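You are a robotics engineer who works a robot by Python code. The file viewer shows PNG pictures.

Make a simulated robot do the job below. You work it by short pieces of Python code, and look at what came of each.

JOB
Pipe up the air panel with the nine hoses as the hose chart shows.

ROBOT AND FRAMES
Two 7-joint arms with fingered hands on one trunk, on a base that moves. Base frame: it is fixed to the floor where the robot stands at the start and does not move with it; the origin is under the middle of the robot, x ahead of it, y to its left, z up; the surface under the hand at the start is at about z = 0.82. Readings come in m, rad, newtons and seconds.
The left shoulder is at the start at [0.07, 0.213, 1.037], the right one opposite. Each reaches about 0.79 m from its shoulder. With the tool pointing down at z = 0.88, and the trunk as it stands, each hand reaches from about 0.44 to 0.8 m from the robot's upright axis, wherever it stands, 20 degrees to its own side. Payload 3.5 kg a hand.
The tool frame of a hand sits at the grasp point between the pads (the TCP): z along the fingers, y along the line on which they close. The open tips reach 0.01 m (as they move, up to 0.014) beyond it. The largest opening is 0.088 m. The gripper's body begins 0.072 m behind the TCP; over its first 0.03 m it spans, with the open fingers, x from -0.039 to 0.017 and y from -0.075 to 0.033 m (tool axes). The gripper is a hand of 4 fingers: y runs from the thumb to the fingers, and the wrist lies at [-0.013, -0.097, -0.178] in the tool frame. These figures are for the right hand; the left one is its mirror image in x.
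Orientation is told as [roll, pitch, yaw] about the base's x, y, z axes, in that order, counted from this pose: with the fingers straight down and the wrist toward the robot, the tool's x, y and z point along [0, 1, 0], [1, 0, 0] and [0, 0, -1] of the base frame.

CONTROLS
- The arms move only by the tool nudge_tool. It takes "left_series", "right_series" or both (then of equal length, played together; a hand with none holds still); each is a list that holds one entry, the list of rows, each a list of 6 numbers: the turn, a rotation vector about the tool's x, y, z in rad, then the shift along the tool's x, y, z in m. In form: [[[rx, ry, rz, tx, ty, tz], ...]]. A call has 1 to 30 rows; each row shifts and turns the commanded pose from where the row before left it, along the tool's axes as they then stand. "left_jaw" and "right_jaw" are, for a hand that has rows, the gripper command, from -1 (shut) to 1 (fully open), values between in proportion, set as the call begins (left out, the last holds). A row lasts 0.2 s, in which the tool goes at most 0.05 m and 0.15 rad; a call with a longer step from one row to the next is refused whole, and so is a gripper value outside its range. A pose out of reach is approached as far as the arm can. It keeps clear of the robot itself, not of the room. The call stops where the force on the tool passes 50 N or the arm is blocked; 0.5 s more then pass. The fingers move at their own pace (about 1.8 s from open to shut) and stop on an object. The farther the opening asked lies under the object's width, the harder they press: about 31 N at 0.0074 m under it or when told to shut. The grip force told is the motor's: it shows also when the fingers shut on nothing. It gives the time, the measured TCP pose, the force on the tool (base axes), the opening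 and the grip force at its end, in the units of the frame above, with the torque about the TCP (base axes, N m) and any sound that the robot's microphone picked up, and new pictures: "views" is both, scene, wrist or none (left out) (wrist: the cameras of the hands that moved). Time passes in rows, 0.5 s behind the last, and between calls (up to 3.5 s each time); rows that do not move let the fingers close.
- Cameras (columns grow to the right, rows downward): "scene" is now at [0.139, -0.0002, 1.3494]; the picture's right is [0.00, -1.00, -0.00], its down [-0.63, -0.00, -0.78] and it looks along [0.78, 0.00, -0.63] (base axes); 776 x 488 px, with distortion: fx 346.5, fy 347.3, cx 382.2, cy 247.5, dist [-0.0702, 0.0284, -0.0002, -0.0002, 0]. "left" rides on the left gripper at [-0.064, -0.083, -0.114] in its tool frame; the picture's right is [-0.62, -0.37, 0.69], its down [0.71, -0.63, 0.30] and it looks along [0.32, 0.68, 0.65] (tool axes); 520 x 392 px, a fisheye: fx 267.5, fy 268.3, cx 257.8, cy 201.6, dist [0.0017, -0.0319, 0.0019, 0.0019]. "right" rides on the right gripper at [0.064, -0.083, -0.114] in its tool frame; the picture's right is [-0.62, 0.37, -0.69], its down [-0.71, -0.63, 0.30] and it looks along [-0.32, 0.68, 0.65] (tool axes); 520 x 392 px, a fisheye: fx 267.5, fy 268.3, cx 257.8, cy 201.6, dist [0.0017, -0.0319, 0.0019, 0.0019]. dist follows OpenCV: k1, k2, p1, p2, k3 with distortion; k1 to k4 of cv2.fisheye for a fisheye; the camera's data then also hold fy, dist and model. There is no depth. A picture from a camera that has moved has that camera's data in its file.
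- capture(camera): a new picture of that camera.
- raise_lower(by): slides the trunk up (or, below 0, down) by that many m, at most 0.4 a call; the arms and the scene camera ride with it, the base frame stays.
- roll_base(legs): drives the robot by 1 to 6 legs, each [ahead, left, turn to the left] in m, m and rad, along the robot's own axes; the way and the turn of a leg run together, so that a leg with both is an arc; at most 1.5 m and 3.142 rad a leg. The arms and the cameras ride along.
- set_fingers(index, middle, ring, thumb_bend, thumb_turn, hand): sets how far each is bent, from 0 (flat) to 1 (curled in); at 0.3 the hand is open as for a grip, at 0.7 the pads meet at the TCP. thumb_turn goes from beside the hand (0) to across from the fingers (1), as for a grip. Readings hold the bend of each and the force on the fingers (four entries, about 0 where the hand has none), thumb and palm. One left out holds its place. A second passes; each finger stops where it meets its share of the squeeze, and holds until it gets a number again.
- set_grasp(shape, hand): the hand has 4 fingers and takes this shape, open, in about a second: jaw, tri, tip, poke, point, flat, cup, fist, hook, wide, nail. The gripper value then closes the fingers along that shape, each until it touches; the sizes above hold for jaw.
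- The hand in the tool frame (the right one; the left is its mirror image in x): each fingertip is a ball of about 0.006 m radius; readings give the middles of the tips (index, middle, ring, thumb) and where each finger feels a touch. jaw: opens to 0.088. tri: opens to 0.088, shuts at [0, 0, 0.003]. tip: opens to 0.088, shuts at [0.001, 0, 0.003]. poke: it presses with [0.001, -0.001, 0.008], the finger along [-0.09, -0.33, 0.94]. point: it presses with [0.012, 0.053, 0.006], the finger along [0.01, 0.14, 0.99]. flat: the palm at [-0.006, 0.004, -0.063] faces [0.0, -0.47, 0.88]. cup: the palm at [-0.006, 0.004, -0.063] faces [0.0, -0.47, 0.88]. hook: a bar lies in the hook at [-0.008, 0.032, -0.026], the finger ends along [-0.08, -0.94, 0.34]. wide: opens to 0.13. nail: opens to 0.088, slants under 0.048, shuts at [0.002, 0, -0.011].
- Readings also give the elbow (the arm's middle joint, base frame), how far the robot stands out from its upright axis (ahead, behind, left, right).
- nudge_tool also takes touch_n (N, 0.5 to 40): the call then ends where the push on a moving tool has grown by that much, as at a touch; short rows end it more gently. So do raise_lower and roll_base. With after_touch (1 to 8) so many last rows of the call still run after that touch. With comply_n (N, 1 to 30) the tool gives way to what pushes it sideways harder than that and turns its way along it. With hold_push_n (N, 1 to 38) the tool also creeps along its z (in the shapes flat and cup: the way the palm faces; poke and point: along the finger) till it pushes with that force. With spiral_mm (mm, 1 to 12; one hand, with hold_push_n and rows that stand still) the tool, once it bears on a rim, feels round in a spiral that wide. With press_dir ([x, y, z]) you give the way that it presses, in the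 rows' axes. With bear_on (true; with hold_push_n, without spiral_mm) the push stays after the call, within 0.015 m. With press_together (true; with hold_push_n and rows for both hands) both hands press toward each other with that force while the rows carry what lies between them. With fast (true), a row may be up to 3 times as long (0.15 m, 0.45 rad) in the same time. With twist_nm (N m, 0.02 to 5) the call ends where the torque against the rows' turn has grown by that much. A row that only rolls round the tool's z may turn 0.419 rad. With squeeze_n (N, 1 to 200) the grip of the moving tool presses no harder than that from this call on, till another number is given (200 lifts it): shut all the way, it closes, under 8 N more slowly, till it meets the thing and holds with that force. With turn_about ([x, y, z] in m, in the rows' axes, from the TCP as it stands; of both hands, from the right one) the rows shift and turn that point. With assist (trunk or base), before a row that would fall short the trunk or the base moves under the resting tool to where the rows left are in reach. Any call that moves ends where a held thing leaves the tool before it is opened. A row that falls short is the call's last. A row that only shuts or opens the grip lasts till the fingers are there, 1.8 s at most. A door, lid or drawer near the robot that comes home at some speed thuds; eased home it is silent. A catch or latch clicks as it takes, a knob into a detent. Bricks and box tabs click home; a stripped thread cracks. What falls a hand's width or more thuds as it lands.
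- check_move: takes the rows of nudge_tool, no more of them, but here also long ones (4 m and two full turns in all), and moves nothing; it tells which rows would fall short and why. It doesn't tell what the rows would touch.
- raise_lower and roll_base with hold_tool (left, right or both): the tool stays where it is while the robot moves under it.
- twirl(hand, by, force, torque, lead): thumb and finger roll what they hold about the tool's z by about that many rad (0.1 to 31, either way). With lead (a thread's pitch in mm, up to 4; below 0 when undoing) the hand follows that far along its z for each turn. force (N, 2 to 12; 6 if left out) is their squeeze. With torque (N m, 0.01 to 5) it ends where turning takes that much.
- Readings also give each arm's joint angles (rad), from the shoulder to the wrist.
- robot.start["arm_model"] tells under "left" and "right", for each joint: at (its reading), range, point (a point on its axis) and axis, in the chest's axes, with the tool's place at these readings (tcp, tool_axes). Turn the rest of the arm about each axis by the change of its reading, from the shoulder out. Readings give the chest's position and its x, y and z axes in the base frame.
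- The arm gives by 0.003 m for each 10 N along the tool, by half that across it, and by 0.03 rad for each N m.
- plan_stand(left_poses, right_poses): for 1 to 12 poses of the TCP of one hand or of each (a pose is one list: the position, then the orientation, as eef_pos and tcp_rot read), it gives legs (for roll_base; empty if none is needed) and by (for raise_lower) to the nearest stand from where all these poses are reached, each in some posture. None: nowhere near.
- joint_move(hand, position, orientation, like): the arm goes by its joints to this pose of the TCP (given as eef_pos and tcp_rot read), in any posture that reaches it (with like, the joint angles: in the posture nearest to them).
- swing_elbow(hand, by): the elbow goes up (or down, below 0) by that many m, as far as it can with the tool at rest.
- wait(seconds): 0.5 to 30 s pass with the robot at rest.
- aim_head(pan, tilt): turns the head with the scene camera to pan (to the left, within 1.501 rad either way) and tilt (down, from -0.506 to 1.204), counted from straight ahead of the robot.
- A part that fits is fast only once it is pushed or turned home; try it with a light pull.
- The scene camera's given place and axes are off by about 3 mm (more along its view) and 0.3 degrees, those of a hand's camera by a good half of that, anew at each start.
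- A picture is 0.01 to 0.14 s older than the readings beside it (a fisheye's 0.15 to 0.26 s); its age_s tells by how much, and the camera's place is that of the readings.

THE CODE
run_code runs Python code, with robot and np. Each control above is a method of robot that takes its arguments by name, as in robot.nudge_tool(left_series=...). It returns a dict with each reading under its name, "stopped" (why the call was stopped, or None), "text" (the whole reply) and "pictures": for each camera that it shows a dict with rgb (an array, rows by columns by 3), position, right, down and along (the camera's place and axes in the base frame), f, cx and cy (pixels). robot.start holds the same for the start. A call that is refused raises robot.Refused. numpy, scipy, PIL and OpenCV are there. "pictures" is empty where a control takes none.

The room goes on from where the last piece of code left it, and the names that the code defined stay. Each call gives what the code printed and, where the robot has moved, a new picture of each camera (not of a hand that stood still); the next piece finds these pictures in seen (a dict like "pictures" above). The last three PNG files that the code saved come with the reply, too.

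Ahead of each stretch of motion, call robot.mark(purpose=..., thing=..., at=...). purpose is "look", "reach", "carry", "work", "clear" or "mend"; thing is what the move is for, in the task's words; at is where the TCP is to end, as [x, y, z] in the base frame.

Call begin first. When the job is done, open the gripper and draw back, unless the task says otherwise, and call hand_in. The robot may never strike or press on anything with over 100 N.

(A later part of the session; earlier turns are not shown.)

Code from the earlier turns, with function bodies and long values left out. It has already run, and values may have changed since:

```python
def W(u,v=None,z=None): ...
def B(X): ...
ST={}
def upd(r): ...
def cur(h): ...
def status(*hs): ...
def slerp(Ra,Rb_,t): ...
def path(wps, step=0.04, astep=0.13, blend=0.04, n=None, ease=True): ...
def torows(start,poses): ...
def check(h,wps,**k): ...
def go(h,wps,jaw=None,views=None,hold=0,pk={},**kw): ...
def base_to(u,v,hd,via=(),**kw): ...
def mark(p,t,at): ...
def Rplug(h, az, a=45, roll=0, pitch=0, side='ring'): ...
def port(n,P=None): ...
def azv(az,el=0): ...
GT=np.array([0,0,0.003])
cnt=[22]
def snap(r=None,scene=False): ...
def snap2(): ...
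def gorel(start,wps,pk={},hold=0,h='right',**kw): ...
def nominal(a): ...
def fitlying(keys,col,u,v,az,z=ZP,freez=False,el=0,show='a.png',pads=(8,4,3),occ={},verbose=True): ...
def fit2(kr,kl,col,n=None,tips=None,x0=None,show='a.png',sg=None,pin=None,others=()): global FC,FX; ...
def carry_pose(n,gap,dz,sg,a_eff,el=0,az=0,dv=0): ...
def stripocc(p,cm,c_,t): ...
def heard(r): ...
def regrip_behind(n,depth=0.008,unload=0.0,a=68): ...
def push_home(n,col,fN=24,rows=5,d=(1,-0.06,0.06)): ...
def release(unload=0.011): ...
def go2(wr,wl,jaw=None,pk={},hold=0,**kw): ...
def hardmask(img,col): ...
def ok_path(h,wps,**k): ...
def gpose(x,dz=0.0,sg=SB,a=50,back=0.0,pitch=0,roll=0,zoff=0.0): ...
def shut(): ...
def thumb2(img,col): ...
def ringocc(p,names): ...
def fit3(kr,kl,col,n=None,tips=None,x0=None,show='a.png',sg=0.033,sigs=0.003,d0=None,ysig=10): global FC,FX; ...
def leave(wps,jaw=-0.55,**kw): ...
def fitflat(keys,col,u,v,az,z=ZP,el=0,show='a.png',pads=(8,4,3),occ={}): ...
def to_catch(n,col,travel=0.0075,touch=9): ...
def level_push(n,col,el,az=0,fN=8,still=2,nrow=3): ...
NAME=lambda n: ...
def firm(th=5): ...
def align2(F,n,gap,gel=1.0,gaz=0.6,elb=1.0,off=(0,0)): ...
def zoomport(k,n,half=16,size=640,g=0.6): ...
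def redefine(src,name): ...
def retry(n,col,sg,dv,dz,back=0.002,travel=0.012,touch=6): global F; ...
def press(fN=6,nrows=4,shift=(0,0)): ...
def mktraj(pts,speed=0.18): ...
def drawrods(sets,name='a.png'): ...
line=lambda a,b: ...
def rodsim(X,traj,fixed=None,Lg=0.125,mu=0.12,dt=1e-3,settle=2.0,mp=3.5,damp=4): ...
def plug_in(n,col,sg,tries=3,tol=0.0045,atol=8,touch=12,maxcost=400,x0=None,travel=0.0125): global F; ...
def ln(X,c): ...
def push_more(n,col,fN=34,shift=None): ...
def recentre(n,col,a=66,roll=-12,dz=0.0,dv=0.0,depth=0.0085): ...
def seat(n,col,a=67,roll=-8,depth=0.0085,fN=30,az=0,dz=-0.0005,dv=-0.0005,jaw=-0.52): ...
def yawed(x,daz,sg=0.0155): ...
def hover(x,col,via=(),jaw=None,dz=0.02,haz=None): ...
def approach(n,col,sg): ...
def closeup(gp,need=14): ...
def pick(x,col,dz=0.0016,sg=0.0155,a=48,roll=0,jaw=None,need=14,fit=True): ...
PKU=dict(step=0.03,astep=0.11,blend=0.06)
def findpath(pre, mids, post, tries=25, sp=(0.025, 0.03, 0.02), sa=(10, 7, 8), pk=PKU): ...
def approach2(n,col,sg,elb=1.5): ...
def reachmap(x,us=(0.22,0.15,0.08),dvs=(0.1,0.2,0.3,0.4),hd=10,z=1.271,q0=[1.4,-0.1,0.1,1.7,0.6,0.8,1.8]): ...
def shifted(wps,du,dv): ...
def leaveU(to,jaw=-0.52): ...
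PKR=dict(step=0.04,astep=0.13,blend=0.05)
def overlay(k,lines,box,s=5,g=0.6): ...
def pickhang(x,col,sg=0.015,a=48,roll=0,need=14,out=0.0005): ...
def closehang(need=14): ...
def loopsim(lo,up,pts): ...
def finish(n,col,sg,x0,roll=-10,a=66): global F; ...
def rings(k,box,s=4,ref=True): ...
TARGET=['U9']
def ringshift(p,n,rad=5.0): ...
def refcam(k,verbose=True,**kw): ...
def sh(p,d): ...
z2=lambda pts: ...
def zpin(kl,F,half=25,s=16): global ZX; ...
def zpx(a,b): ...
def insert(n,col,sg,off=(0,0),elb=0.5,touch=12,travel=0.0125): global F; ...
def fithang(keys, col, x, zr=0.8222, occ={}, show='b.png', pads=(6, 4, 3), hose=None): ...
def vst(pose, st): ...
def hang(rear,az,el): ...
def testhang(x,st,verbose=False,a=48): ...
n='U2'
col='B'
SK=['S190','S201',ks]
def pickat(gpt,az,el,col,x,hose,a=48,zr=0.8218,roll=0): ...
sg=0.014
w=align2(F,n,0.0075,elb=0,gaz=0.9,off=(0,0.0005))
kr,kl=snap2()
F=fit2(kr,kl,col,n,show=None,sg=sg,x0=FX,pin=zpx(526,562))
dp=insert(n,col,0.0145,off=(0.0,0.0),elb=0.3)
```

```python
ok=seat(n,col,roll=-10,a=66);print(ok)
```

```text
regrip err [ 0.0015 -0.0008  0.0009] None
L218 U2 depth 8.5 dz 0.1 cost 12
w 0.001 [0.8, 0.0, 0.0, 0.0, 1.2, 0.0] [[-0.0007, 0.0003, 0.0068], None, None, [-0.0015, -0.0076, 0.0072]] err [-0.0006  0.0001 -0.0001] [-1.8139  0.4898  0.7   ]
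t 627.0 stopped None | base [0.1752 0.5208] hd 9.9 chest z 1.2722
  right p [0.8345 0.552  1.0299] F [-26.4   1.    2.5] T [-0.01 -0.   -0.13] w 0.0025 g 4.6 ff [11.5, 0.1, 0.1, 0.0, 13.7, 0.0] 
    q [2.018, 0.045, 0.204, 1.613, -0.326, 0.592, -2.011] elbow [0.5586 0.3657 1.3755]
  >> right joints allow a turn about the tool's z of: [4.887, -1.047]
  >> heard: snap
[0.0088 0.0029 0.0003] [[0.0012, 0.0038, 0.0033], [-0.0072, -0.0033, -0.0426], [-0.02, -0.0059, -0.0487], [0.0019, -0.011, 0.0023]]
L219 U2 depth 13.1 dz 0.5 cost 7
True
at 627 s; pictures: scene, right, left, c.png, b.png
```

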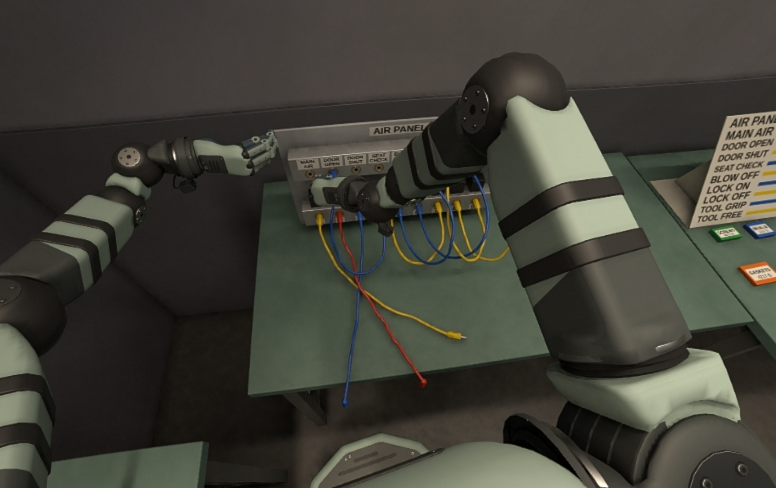

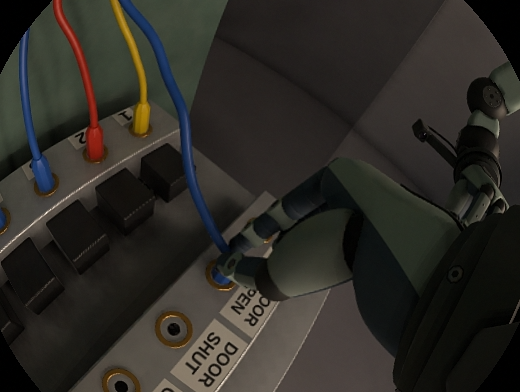

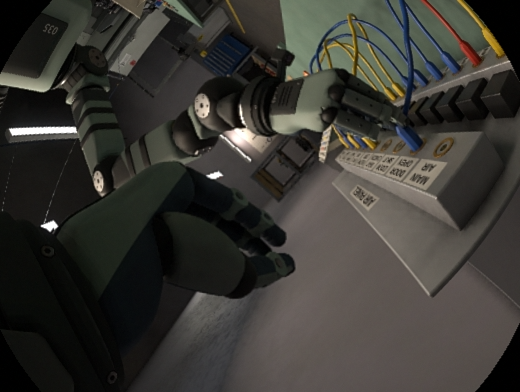

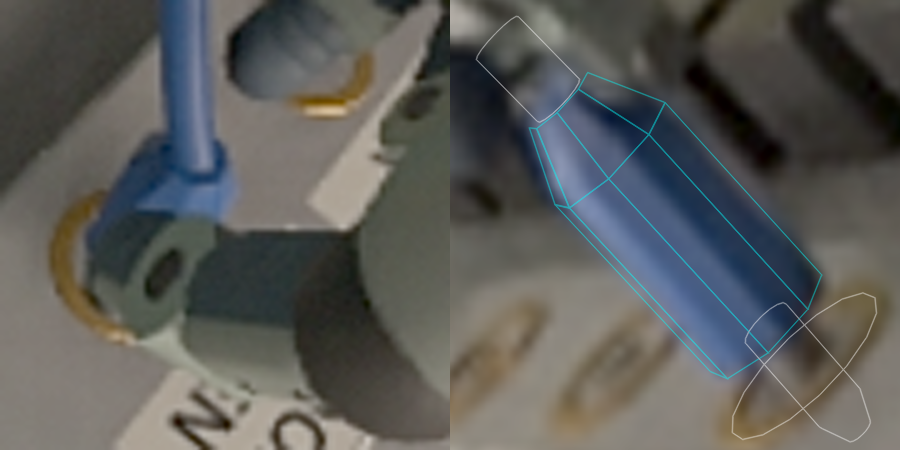

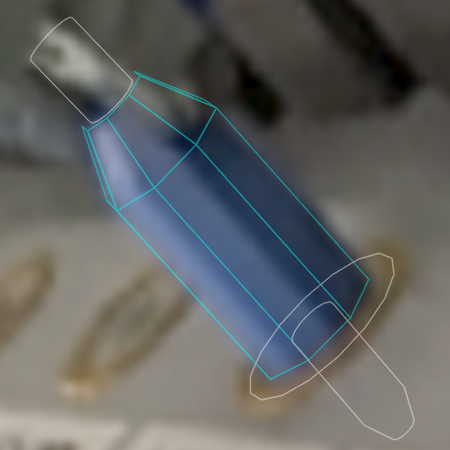

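```python
n='U1';col='R';TARGET[0]=n
k=snap(scene=True);ks='S%d'%cnt[0]
x=hang((0.464,0.414,0.820),-150,-72)
x=fithang(['S190','S201',SK[-1],ks],col,x,zr=0.820,hose=(-157,-10),pads=(8,4,3))
s0=cur('right');p=B(s0[0])
st=(0.14,0.55,12)
a1=(W(0.80,p[1]-0.012,1.085),slerp(s0[1],Rplug('right',-15,48),0.5))
a2=(W(0.755,0.46,1.10),Rplug('right',-22,48))
a3=(W(0.69,0.36,1.06),Rplug('right',-58,48,pitch=-15))
for az in(-150,-160,-170):
    g=gpose(hang((0.464,0.414,0.820),az,-70),sg=0.016,a=48);hv=(g[0]-g[1][:,2]*0.035,g[1])
    m=(W(0.56,0.39,0.91),Rplug('right',-115,48,pitch=-42))
    print(az,ok_path('right',[a1,a2,a3,vst(m,st),vst(hv,st),vst(g,st)],step=0.04,blend=0.04))
```

```text
rear [   0.4662    0.4134    0.822  -151.082   -69.493  -148.2693  -11.3758] front [0.457  0.4084 0.7939] cost 273
-150 True
-160 True
-170 True
at 627 s; pictures: scene, b.png
```

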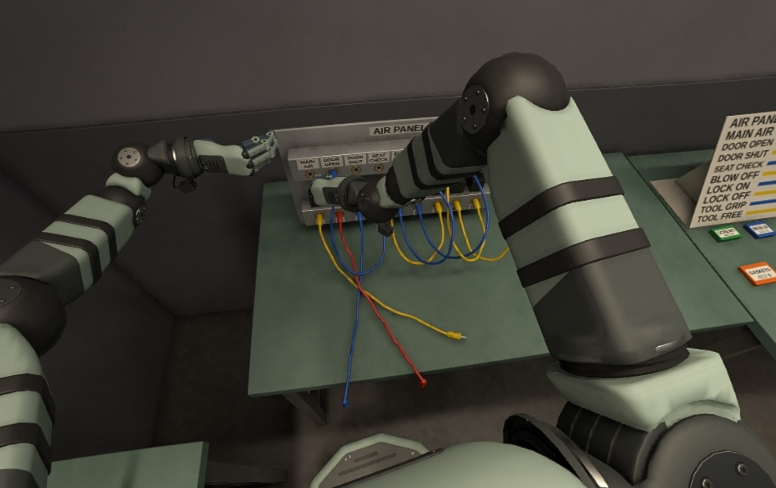

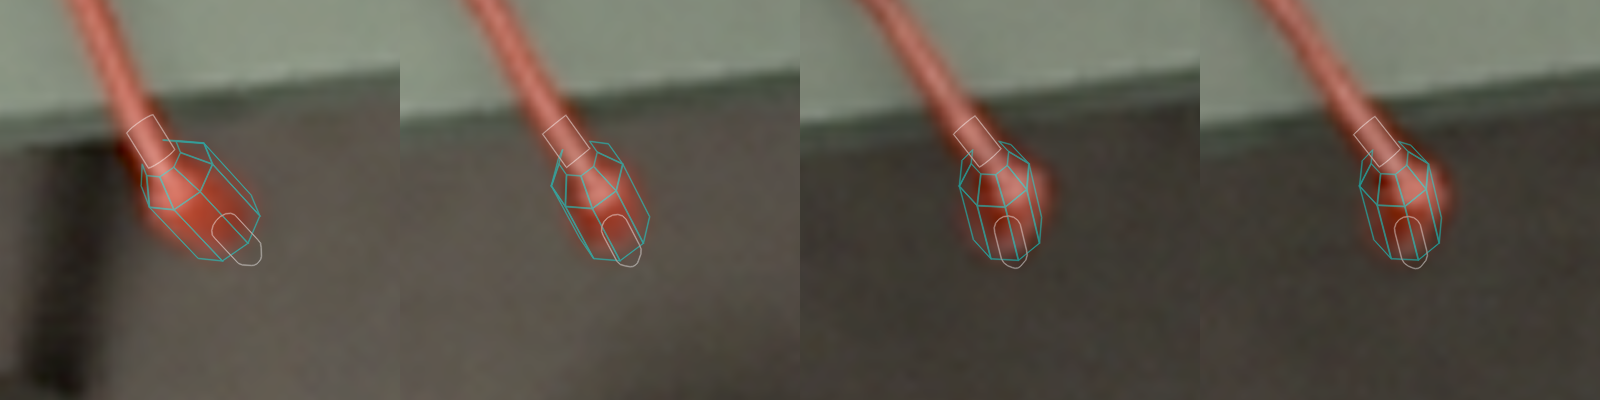

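```python
x=hang((0.458,0.409,0.820),-150,-80)
x=fithang(['S190','S201',SK[-1],ks],col,x,zr=0.820,hose=(-152,-10),pads=(5,4,3))
rear=np.array(x[[0,1,3]])-azv(x[2],x[4])*0.03
for az,el in((-150,-76),(-160,-76),(-170,-76),(-180,-76),(-165,-80)):
    g=gpose(hang(rear,az,el),sg=0.016,a=48);hv=(g[0]-g[1][:,2]*0.035,g[1])
    m=(W(0.56,0.39,0.91),Rplug('right',-115,48,pitch=-42))
    print(az,el,[ok_path('right',[a1,a2,a3,vst(m,st),vst(hv,st),vst(g,st)],step=0.04,blend=0.04) for st in((0.14,0.55,12),(0.12,0.55,12),(0.10,0.55,12))])
```

```text
rear [   0.4652    0.4126    0.8219 -154.309   -73.1469 -147.0632  -10.9417] front [0.4573 0.4088 0.7932] cost 280
-150 -76 [False, False, True]
-160 -76 [False, True, True]
-170 -76 [True, True, True]
-180 -76 [True, True, True]
-165 -80 [False, False, True]
at 627 s; pictures: scene, b.png
```

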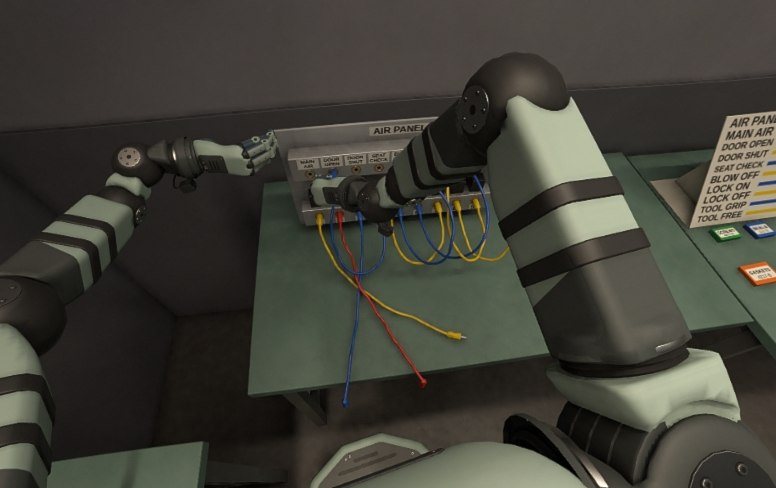

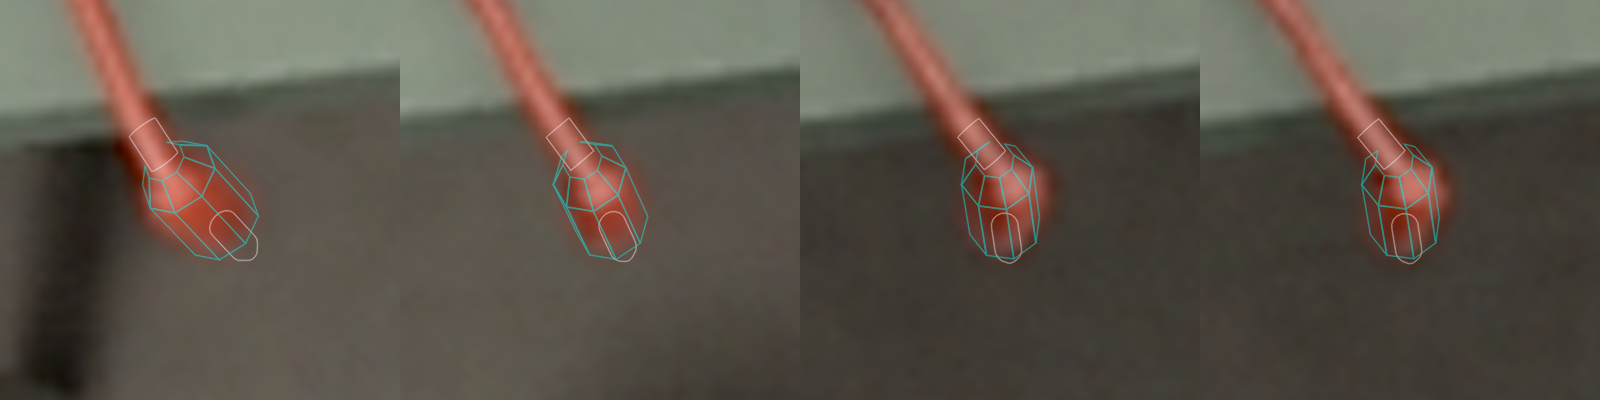

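```python
LREL=B(cur('left')[0])-port('U2');LR=cur('left')[1];print(LREL)
st=(0.125,0.55,12)
x=hang((0.461,0.410,0.821),-168,-76)
g=gpose(x,sg=0.016,a=46);hv=(g[0]-g[1][:,2]*0.035,g[1])
a3=(W(0.70,0.36,1.06),Rplug('right',-58,48,pitch=-15))
mark('clear','blue hose plug in DOOR OPEN',a3[0])
r=leave([a1,a2,a3],jaw=-0.52,squeeze_n=20);status('right')
if not r['stopped']:
    mark('reach','free plug of the red hose from port 2',g[0])
    r=base_to(*st);status('right')
    k=snap(r,scene=True);ks='S%d'%cnt[0]
```

```text
[-0.0554  0.1008  0.1355]
t 630.3 stopped None | base [0.1755 0.5209] hd 9.9 chest z 1.2706
  right p [0.7036 0.355  1.0588] F [-0.7 -0.4 -0.6] T [ 0.02 -0.03  0.01] w 0.0215 g 0.0 ff [0.1, 0.0, 0.1, 0.0, 0.1, 0.0] 
    q [2.466, 0.237, 0.276, 2.281, 0.581, 0.611, -0.534] elbow [0.4926 0.3003 1.4791]
  >> right joints allow a turn about the tool's z of: [1.92, -2.618]
t 631.8 stopped None | base [0.1256 0.5528] hd 12.2 chest z 1.2719
  right p [0.6557 0.406  1.0604] F [ 0.1  0.2 -0.2] T [-0.01 -0.05 -0.01] w 0.0215 g 0.1 ff [0.1, 0.1, 0.0, 0.0, 0.0, 0.0] 
    q [2.466, 0.236, 0.276, 2.279, 0.581, 0.611, -0.536] elbow [0.4486 0.3415 1.4761]
at 632 s; pictures: scene, right, left
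```

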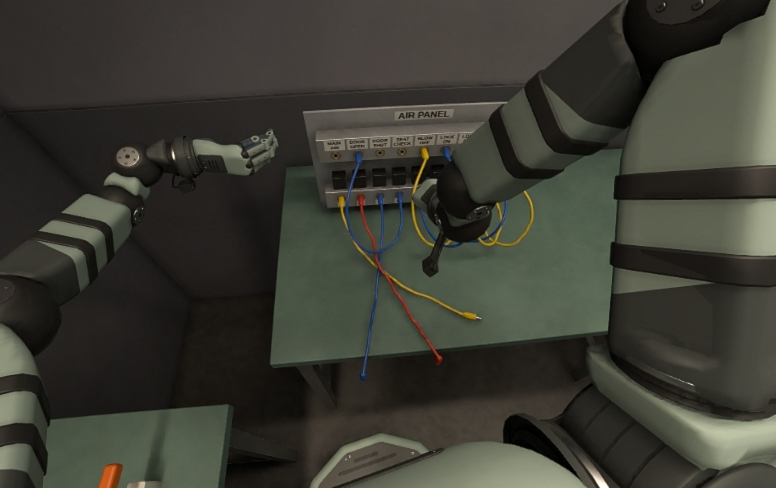

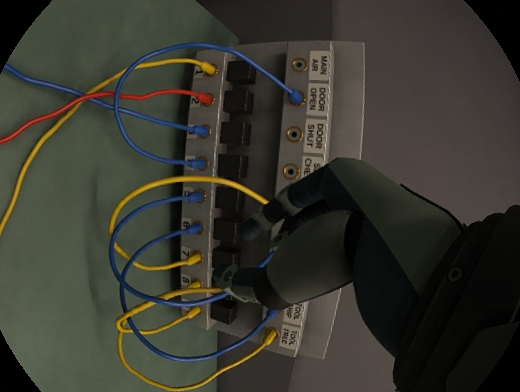

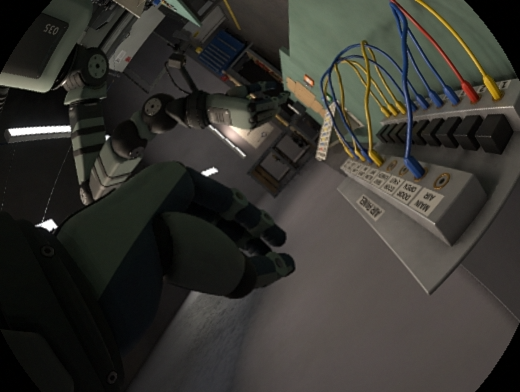

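```python
wl=[(W(port(n)+LREL),LR)];print(B(cur('left')[0]),ok_path('left',wl))
wps=findpath([],[(0.555,0.39,0.92,-115,-42,0)],[hv],pk=PKR)
if wps and ok_path('left',wl):
    nrow=len(path([cur('right')]+wps,**PKR));print(nrow)
    if nrow<=28:
        r=go2(wps,wl,pk=PKR,hold=2);status('right');status('left')
        k=snap()
        x1=fitlying([k,ks,'S201'],col,*x[:3],z=x[3],el=x[4],freez=True,pads=(12,6,3,3))
        print(np.array(x1[[0,1,3]])-azv(x1[2],x1[4])*0.03)
        x2=fithang([k],col,x1,hose=(-150,-10),zr=0.821)
```

```text
[0.7587 0.7016 1.1651] False
at 632 s; pictures: scene
```

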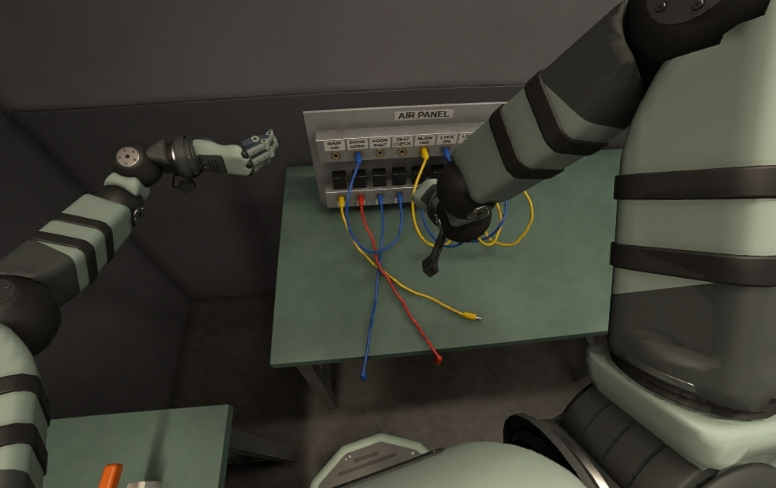

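```python
check('left',wl);status('left');print(ST['left_joint angles'])
m=(W(0.555,0.39,0.92),Rplug('right',-115,48,pitch=-42))
check('right',[m,hv],**PKR)
for du in(0.02,0.03,0.04):
    print(du,ok_path('left',[(cur('left')[0]+W(du,0,0),LR)]),ok_path('left',[(cur('left')[0]+W(du,0,0),cur('left')[1])]))
```

```text
check left 3 left hand would fall short: row 2, 3 (row 2: joint 7 at its end (1 is at the shoulder); short by 0.013 m and 0.0 rad; no clear posture reaches the last pose from here; it does with the base 0.1 m ahead and 0.0 to the left; it does with the tool turned by [0.0, -0.052, 0.524] rad about the base axes; with assist the robot looks for a place from which the rows are in reach)
left fingertips at the last pose, as now bent (base frame): [[0.921, 0.537, 1.158], [0.921, 0.536, 1.172], [0.918, 0.537, 1.186], [0.934, 0.548, 1.164]]
t 631.8 stopped None | base [0.1256 0.5528] hd 12.2 chest z 1.2719
  left p [0.7587 0.7016 1.1651] F [-0.3  0.4  0.1] T [-0.01 -0.02 -0.01] w 0.0027 g 0.0 ff [0.0, 0.0, 0.0, 0.0, 0.1, 0.1] 
    q [1.515, 0.365, 1.094, 0.761, -0.785, -1.044, -2.651] elbow [0.4109 0.9146 1.2414]
[1.515, 0.365, 1.094, 0.761, -0.785, -1.044, -2.651]
check right 19 right hand would fall short: row 18, 19 (row 18: the arm would meet the robot's body; short by 0.01 m and 0.087 rad; no clear posture reaches the last pose from here; it does with the base 0.071 m ahead and 0.071 to the left; it does with the tool turned by [0.227, 0.0, 0.122] rad about the base axes; with assist the robot looks for a place from which the rows are in reach)
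right fingertips at the last pose, as now bent (base frame): [[0.507, 0.304, 0.836], [0.479, 0.322, 0.869], [0.463, 0.325, 0.868], [0.505, 0.338, 0.837]]
0.02 True True
0.03 True True
0.04 False True
at 632 s; pictures: scene
```

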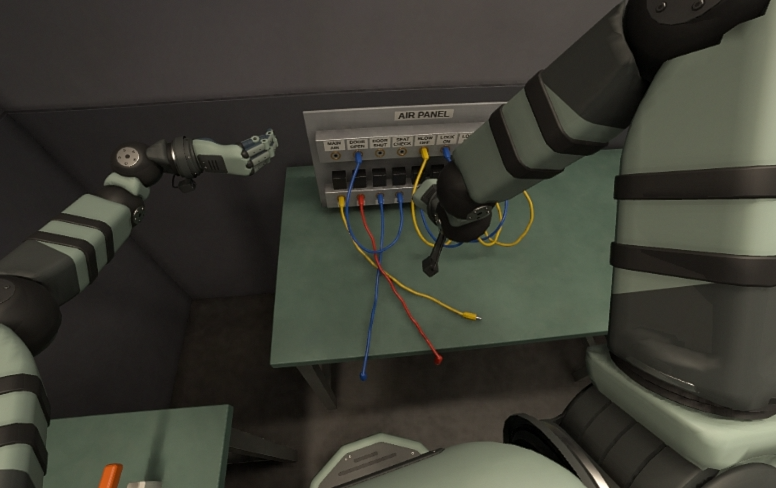

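```python
rear=np.array([0.461,0.410,0.821])
for el in(-76,-72,-68):
    out=[]
    for az in(-150,-160,-170,-180):
        gpt=rear+azv(-155,-78)*0.014
        Rm=Rplug('right',az,48,pitch=el);g=(W(gpt)-Rm@GT,Rm);hv=(g[0]-g[1][:,2]*0.03,g[1])
        out.append((az,ok_path('right',[m,hv],**PKR),ok_path('right',[m,hv,g],**PKR)))
    print(el,out)
```

```text
-76 [(-150, False, False), (-160, False, False), (-170, True, True), (-180, True, True)]
-72 [(-150, False, False), (-160, True, True), (-170, True, True), (-180, True, True)]
-68 [(-150, True, True), (-160, True, True), (-170, True, True), (-180, True, True)]
at 632 s; pictures: scene
```

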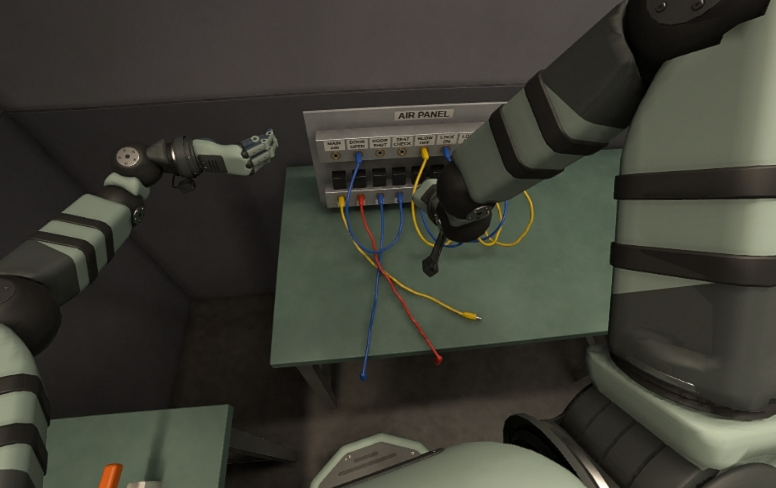

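```python
Rm=Rplug('right',-170,48,pitch=-73);g=(W(gpt)-Rm@GT,Rm);hv=(g[0]-g[1][:,2]*0.035,g[1])
wl=[(cur('left')[0]+W(0.032,0,0),cur('left')[1])]
print(ok_path('right',[m,hv],**PKR),ok_path('left',wl))
if ok_path('right',[m,hv],**PKR) and ok_path('left',wl):
    r=go2([m,hv],wl,pk=PKR,hold=2);status('right');status('left')
    k=snap()
    x1=fitlying([k,ks,'S201'],col,*x[:3],z=x[3],el=x[4],freez=True,pads=(12,6,3,3))
    print(np.array(x1[[0,1,3]])-azv(x1[2],x1[4])*0.03)
    x2=fithang([k],col,x1,hose=(-150,-10),zr=0.821)
```

```text
True True
t 636.7 stopped None | base [0.1258 0.5526] hd 12.2 chest z 1.2719
  right p [0.444  0.4052 0.8411] F [-0.5  0.1 -0.4] T [ 0.01 -0.03  0.01] w 0.0215 g 0.1 ff [0.0, 0.0, 0.0, 0.0, 0.0, 0.0] 
    q [1.403, -0.37, 0.421, 2.143, 1.403, 0.325, 2.841] elbow [0.4719 0.5305 1.2007]
  >> left joints allow a turn about the tool's z of: [0.873, -3.665]
  >> right joints allow a turn about the tool's z of: [2.269, 0.0]
t 636.7 stopped None | base [0.1258 0.5526] hd 12.2 chest z 1.2719
  left p [0.7952 0.7007 1.1637] F [ 0.3 -0.6  0.4] T [0.01 0.02 0.  ] w 0.0027 g 0.1 ff [0.0, 0.0, 0.1, 0.0, 0.0, 0.1] 
    q [1.415, 0.161, 1.379, 0.339, -0.494, -1.339, -2.841] elbow [0.4301 0.8556 1.2182]
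  >> left joints allow a turn about the tool's z of: [0.873, -3.665]
  >> right joints allow a turn about the tool's z of: [2.269, 0.0]
plug [   0.4593    0.4102 -177.8435    0.7925  -89.135    39.1912   77.0317] cost 244
[0.4597 0.4102 0.8225]
rear [   0.4591    0.4106    0.8232 -173.3223  -90.4045 -116.1565  -44.3182] front [0.4593 0.4107 0.7932] cost 92
at 637 s; pictures: scene, right, left, a.png, b.png
```

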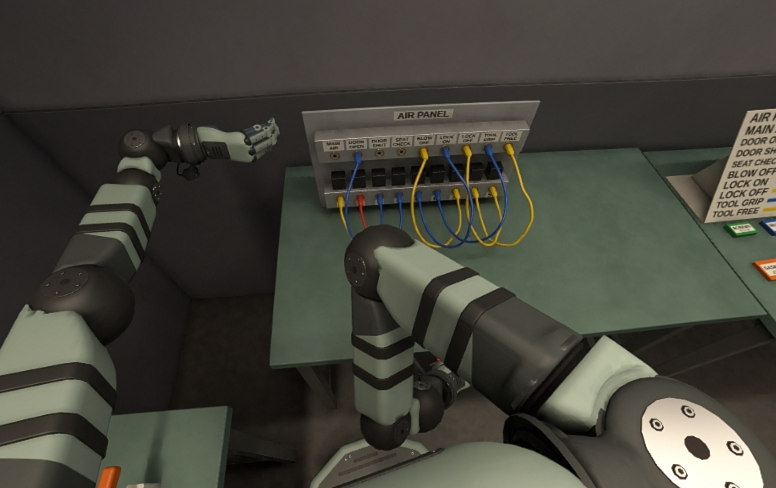

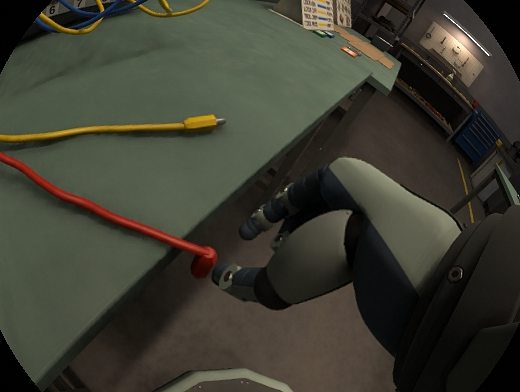

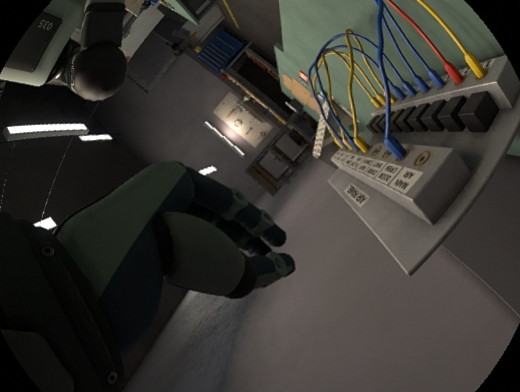

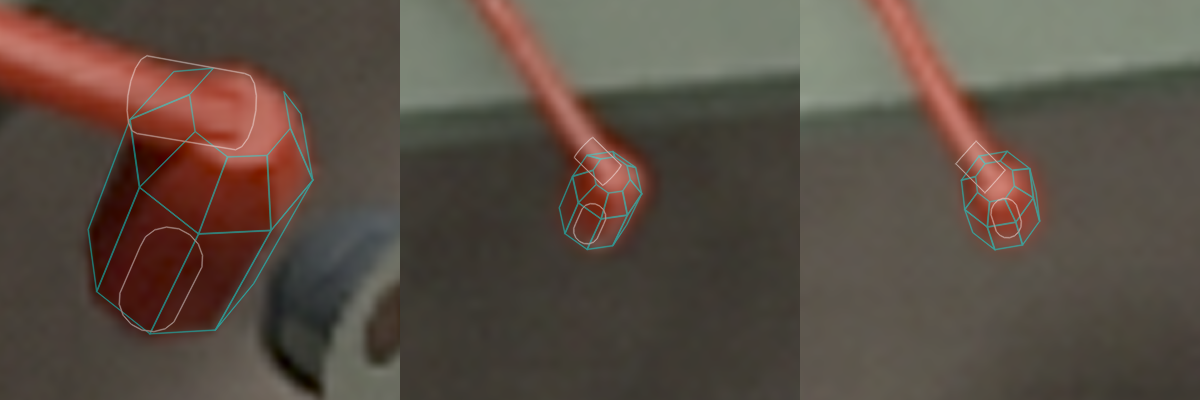

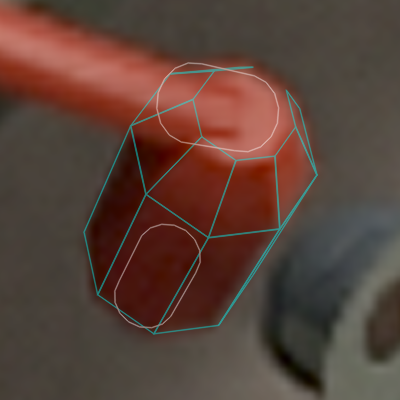

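```python
rear=np.array([0.4595,0.4102,0.8215]);gpt=rear+[0,0,-0.013]
for el in(-76,-79,-82,-85):
    out=[]
    for az in(-165,-172,-180,-188,-196):
        Rm=Rplug('right',az,48,pitch=el);g=(W(gpt)-Rm@GT,Rm);pre=(g[0]-g[1][:,2]*0.016,g[1]);up=(g[0]+W(0.005,0,0.04),Rplug('right',az,48,pitch=el+8))
        out.append((az,ok_path('right',[pre,g,up],step=0.012,blend=0.001)))
    print(el,out)
```

```text
-76 [(-165, True), (-172, True), (-180, True), (-188, True), (-196, True)]
-79 [(-165, False), (-172, True), (-180, True), (-188, True), (-196, True)]
-82 [(-165, False), (-172, False), (-180, True), (-188, True), (-196, True)]
-85 [(-165, False), (-172, False), (-180, False), (-188, True), (-196, True)]
at 637 s; pictures: scene
```

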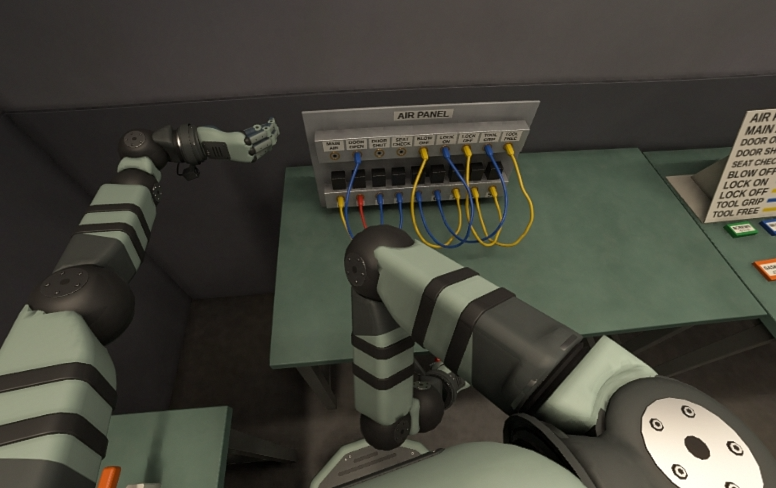

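```python
x2=hang(rear,-178,-89)
x3=pickat(gpt,-184,-82,col,x2,(-150,-8),zr=0.8215)
```

```text
aim err [ 0.0013 -0.0014  0.0001] F [ 0.0634  0.2144 -0.2   ] [0.0, 0.0, 0.0, 0.0, 0.1, 0.1] None
rear [   0.4594    0.408     0.8217 -174.9618  -89.134  -119.1037  -33.5269] front [0.459  0.408  0.7917] cost 38
grip point in tool [-0.0018  0.001   0.0029] axis [-0.57  0.    0.82]
at 638 s; pictures: scene, right, b.png
```

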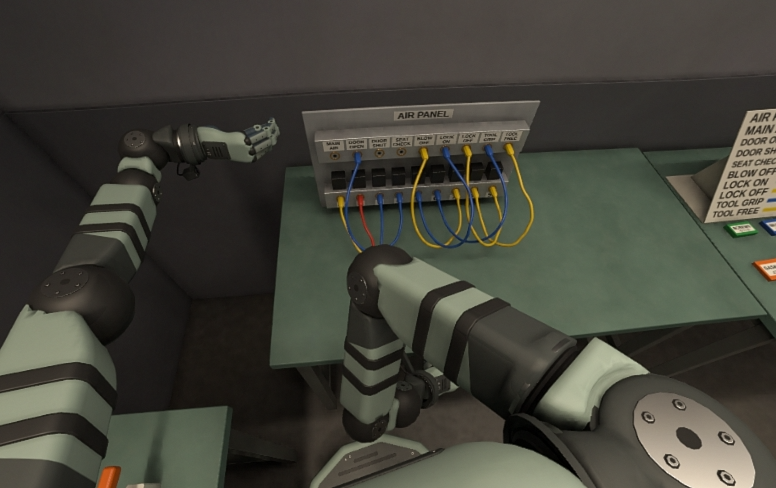

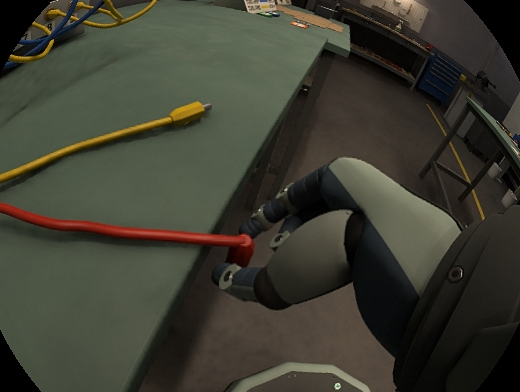

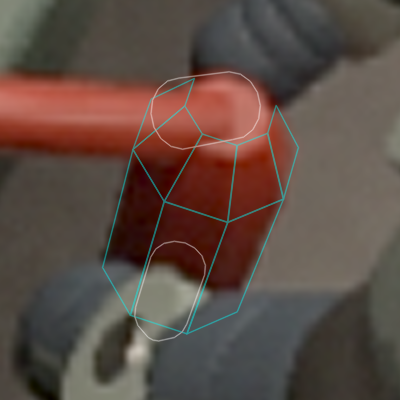

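```python
s0=cur('right')
r=upd(robot.nudge_tool(right_series=[torows(s0,[(s0[0]+W(-0.0015,0,0.0003),s0[1])])+[[0.]*6]],right_jaw=-1,squeeze_n=20))
for i in range(3):
    print('  g',ST['right_grip_force'],ST['right_finger forces'])
    if firm(14): break
    r=upd(robot.nudge_tool(right_series=[[[0.]*6]]))
status('right');print(ST['right_fingertips'],ST['right_touch'])
if firm(14):
    s0=cur('right')
    endp=(W(0.785,port(n)[1]-0.005,1.055),Rplug('right',0,55,pitch=3,roll=-8))
    up=(s0[0]+W(0.004,0,0.045),Rplug('right',-180,48,pitch=-72))
    wps=findpath([up],[(0.54,0.45,0.91,-130,-32,0),(0.60,0.53,0.995,-65,0,0),(0.73,0.595,1.07,-15,10,-5)],[endp],tries=40)
    print(wps is not None)
```

```text
g 20.0 [3.6, 0.1, 0.0, 0.1, 3.3, 0.1]
  g 20.5 [17.9, 0.1, 0.0, 0.1, 17.9, 0.1]
t 640.0 stopped None | base [0.1258 0.5526] hd 12.2 chest z 1.2719
  right p [0.4569 0.4081 0.8103] F [-0.3 -0.1  0.4] T [ 0.01 -0.03  0.  ] w 0.0079 g 20.5 ff [17.9, 0.1, 0.0, 0.1, 17.9, 0.1] 
    q [1.293, -0.382, 0.389, 1.868, 1.405, 0.202, 2.923] elbow [0.461  0.5294 1.1698]
  >> right joints allow a turn about the tool's z of: [0.524, 0.0]
[[0.0012, 0.008, 0.0038], [-0.0071, -0.0038, -0.0457], [-0.0214, -0.0058, -0.0507], [0.0005, -0.0117, 0.0026]] [[0.0003, 0.0064, 0.0036], None, None, [0.0016, -0.008, 0.0025]]
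try 0 [array([0.54, 0.45, 0.91]), array([0.6  , 0.53 , 0.995]), array([0.73 , 0.595, 1.07 ])]
True
at 640 s; pictures: scene, right
```

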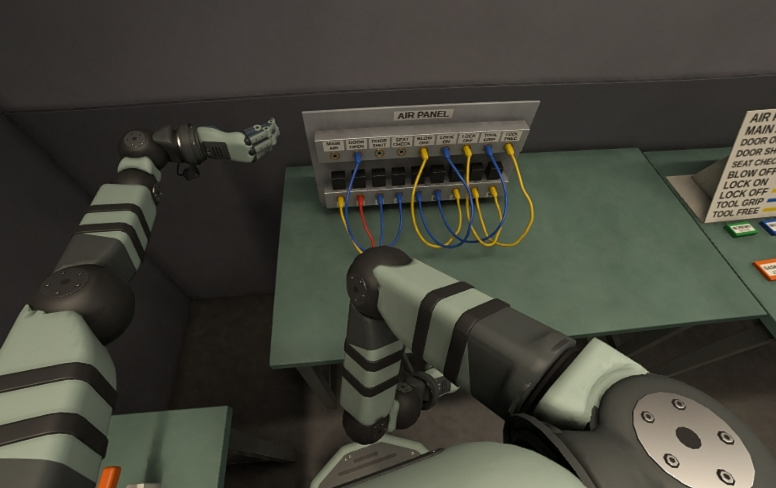

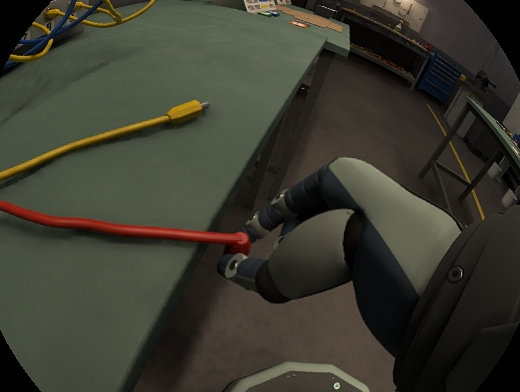

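```python
mark('carry','free plug of the red hose from port 2 to MAIN AIR',W(port(n)+[-0.02,0,0.005]))
r=go('right',wps,pk=PKU,hold=1);status('right');print(ST['right_fingertips'])
H0=-35;HS=20
kr,kl=snap2()
F=fit2(kr,kl,col,n,sg=0.014,x0=[17,0,0,0.0,0.014,0,-35,0,0,0],show='b.png');zpin(kl,F)
```

```text
t 648.9 stopped None | base [0.1258 0.5526] hd 12.2 chest z 1.2706
  right p [0.7834 0.5938 1.0564] F [-0.4 -0.2  0. ] T [-0.01 -0.02 -0.05] w 0.0077 g 19.8 ff [18.6, 0.1, 0.0, 0.0, 18.7, 0.0] 
    q [2.155, 0.08, 0.23, 1.691, -0.232, 0.473, -1.845] elbow [0.4996 0.3988 1.4089]
  >> right joints allow a turn about the tool's z of: [5.061, -1.047]
[[0.0012, 0.009, 0.003], [-0.0071, -0.0024, -0.0495], [-0.021, -0.0041, -0.0546], [0.001, -0.0109, 0.0022]]
R224 pitch 18.6 yaw -0.3 dy 0.4 dw 0.4 s 14.9 gapL [-0.3  1.4] cost 103 | tip rel U1 [-53.4  -5.9  24.7] az -0.8 el -0.1
at 649 s; pictures: scene, right, b.png, a.png
```

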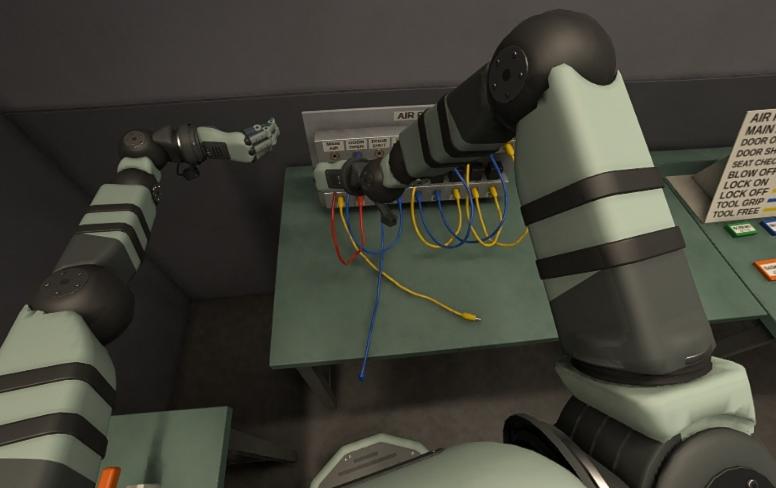

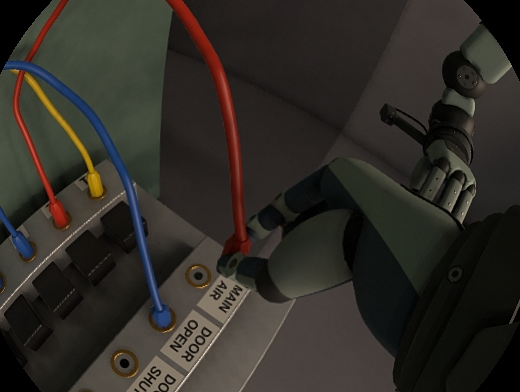

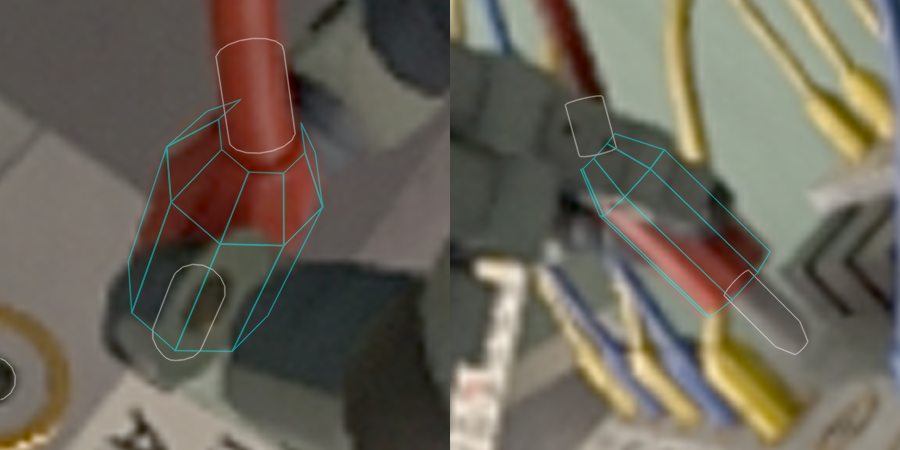

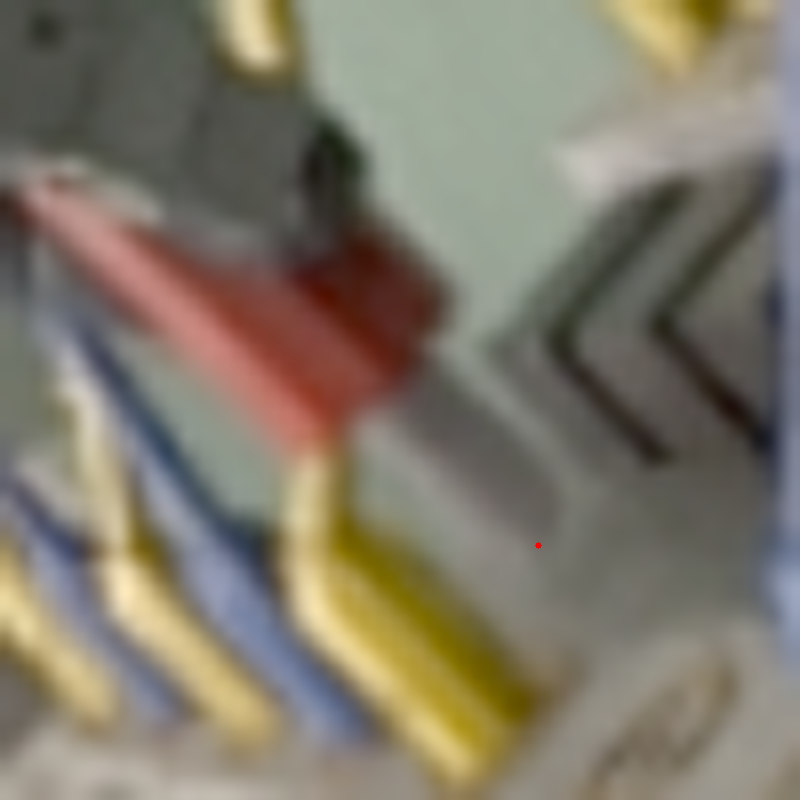

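```python
sg=0.0148
mark('carry','red hose plug into MAIN AIR',W(port(n)+[-0.02,0,0.003]))
w=align2(F,n,0.0075,elb=0,gaz=0.9,off=(0,0.0005))
r=gorel(F['tool'],[(w[0]+W(-0.018,0,0.004),w[1]),w],pk=dict(step=0.022,blend=0.015),hold=2);status('right')
kr,kl=snap2();F=fit2(kr,kl,col,n,show='b.png',sg=sg,x0=FX);zpin(kl,F)
```

```text
t 651.2 stopped None | base [0.1258 0.5526] hd 12.2 chest z 1.2706
  right p [0.8316 0.5985 1.0335] F [0.1 0.4 0.3] T [-0.02 -0.   -0.02] w 0.0077 g 19.9 ff [18.7, 0.0, 0.0, 0.0, 18.5, 0.1] 
    q [2.0, 0.061, 0.209, 1.412, -0.264, 0.346, -1.833] elbow [0.5138 0.4038 1.3666]
  >> right joints allow a turn about the tool's z of: [3.491, -1.396]
R225 pitch 20.2 yaw -0.2 dy 0.8 dw 0.6 s 15.0 gapL [-0.1  0.9] cost 82 | tip rel U1 [-6.1 -0.5  0.9] az -0.4 el -1.9
at 651 s; pictures: scene, right, b.png, a.png
```

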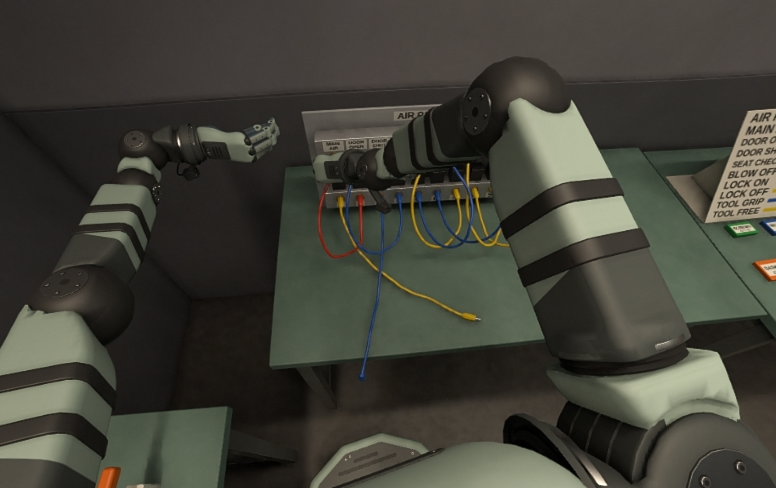

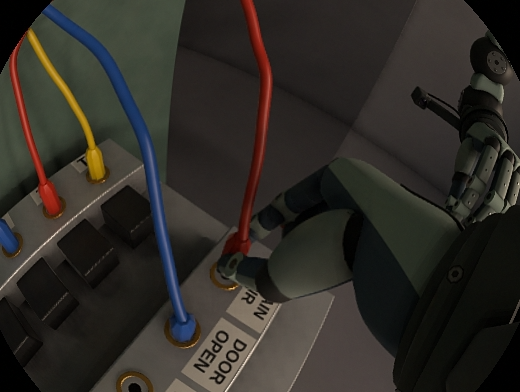

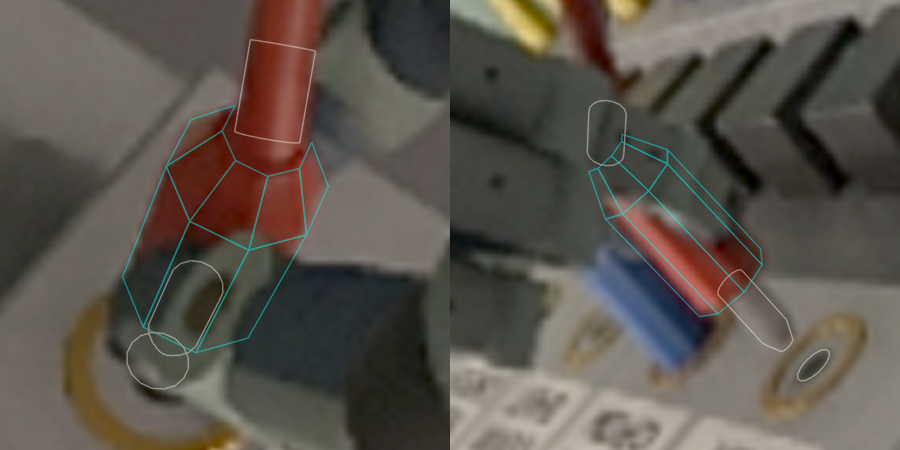

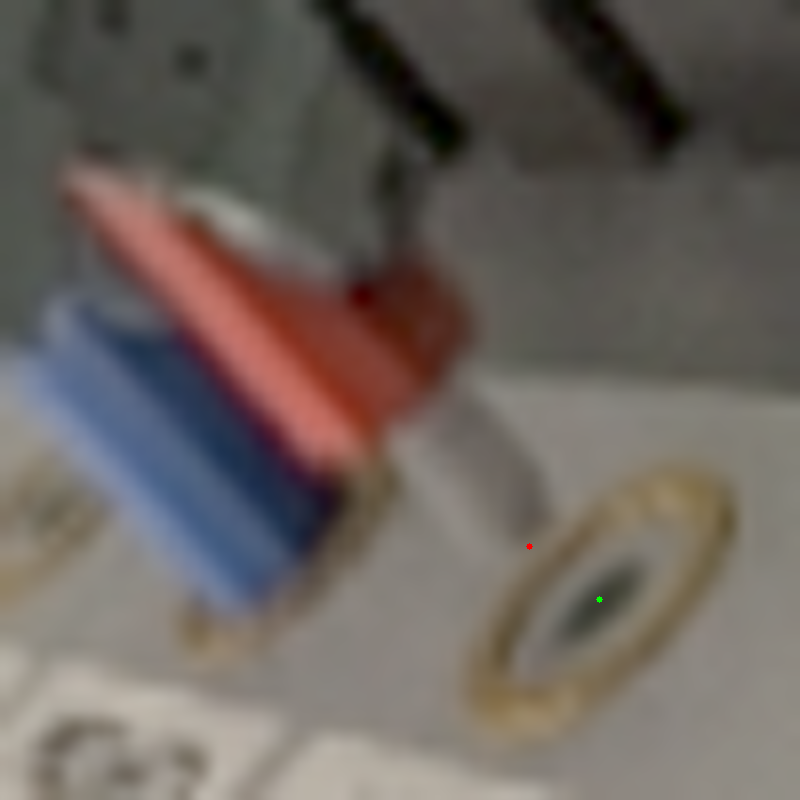

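```python
F=fit2(kr,kl,col,n,show=None,sg=sg,x0=FX,pin=zpx(523,551))
mark('work','push the red hose plug into MAIN AIR',W(port(n)+[-0.02,0,0.003]))
dp=insert(n,col,0.015,off=(-0.0002,0.0002),elb=0.3);print(dp)
```

```text
R225 pitch 19.9 yaw -0.4 dy 0.7 dw 0.6 s 14.9 gapL [-0.1  0.9] cost 83 | tip rel U1 [-6.1 -0.6  1.1] az -0.5 el -1.6
t 653.1 stopped None | base [0.1257 0.5526] hd 12.2 chest z 1.2707
  right p [0.8465 0.6002 1.0328] F [-7.7 -1.3  0.5] T [ 0.01  0.   -0.04] w 0.0082 g 19.6 ff [19.5, 0.0, 0.0, 0.1, 20.6, 0.1] 
    q [1.951, 0.056, 0.195, 1.314, -0.29, 0.304, -1.843] elbow [0.519  0.4078 1.3523]
  >> right joints allow a turn about the tool's z of: [2.967, -1.571]
R226 pitch 19.2 yaw -0.0 dy 0.3 dw 0.7 s 13.6 gapL [-0.5  1.5] cost 103 | tip rel U1 [5.9 2.3 0. ] az 0.7 el 0.0
L226 U1 depth 7.1 dz -0.1 cost 10
0.007141944686458176
at 653 s; pictures: scene, right, c.png, b.png
```

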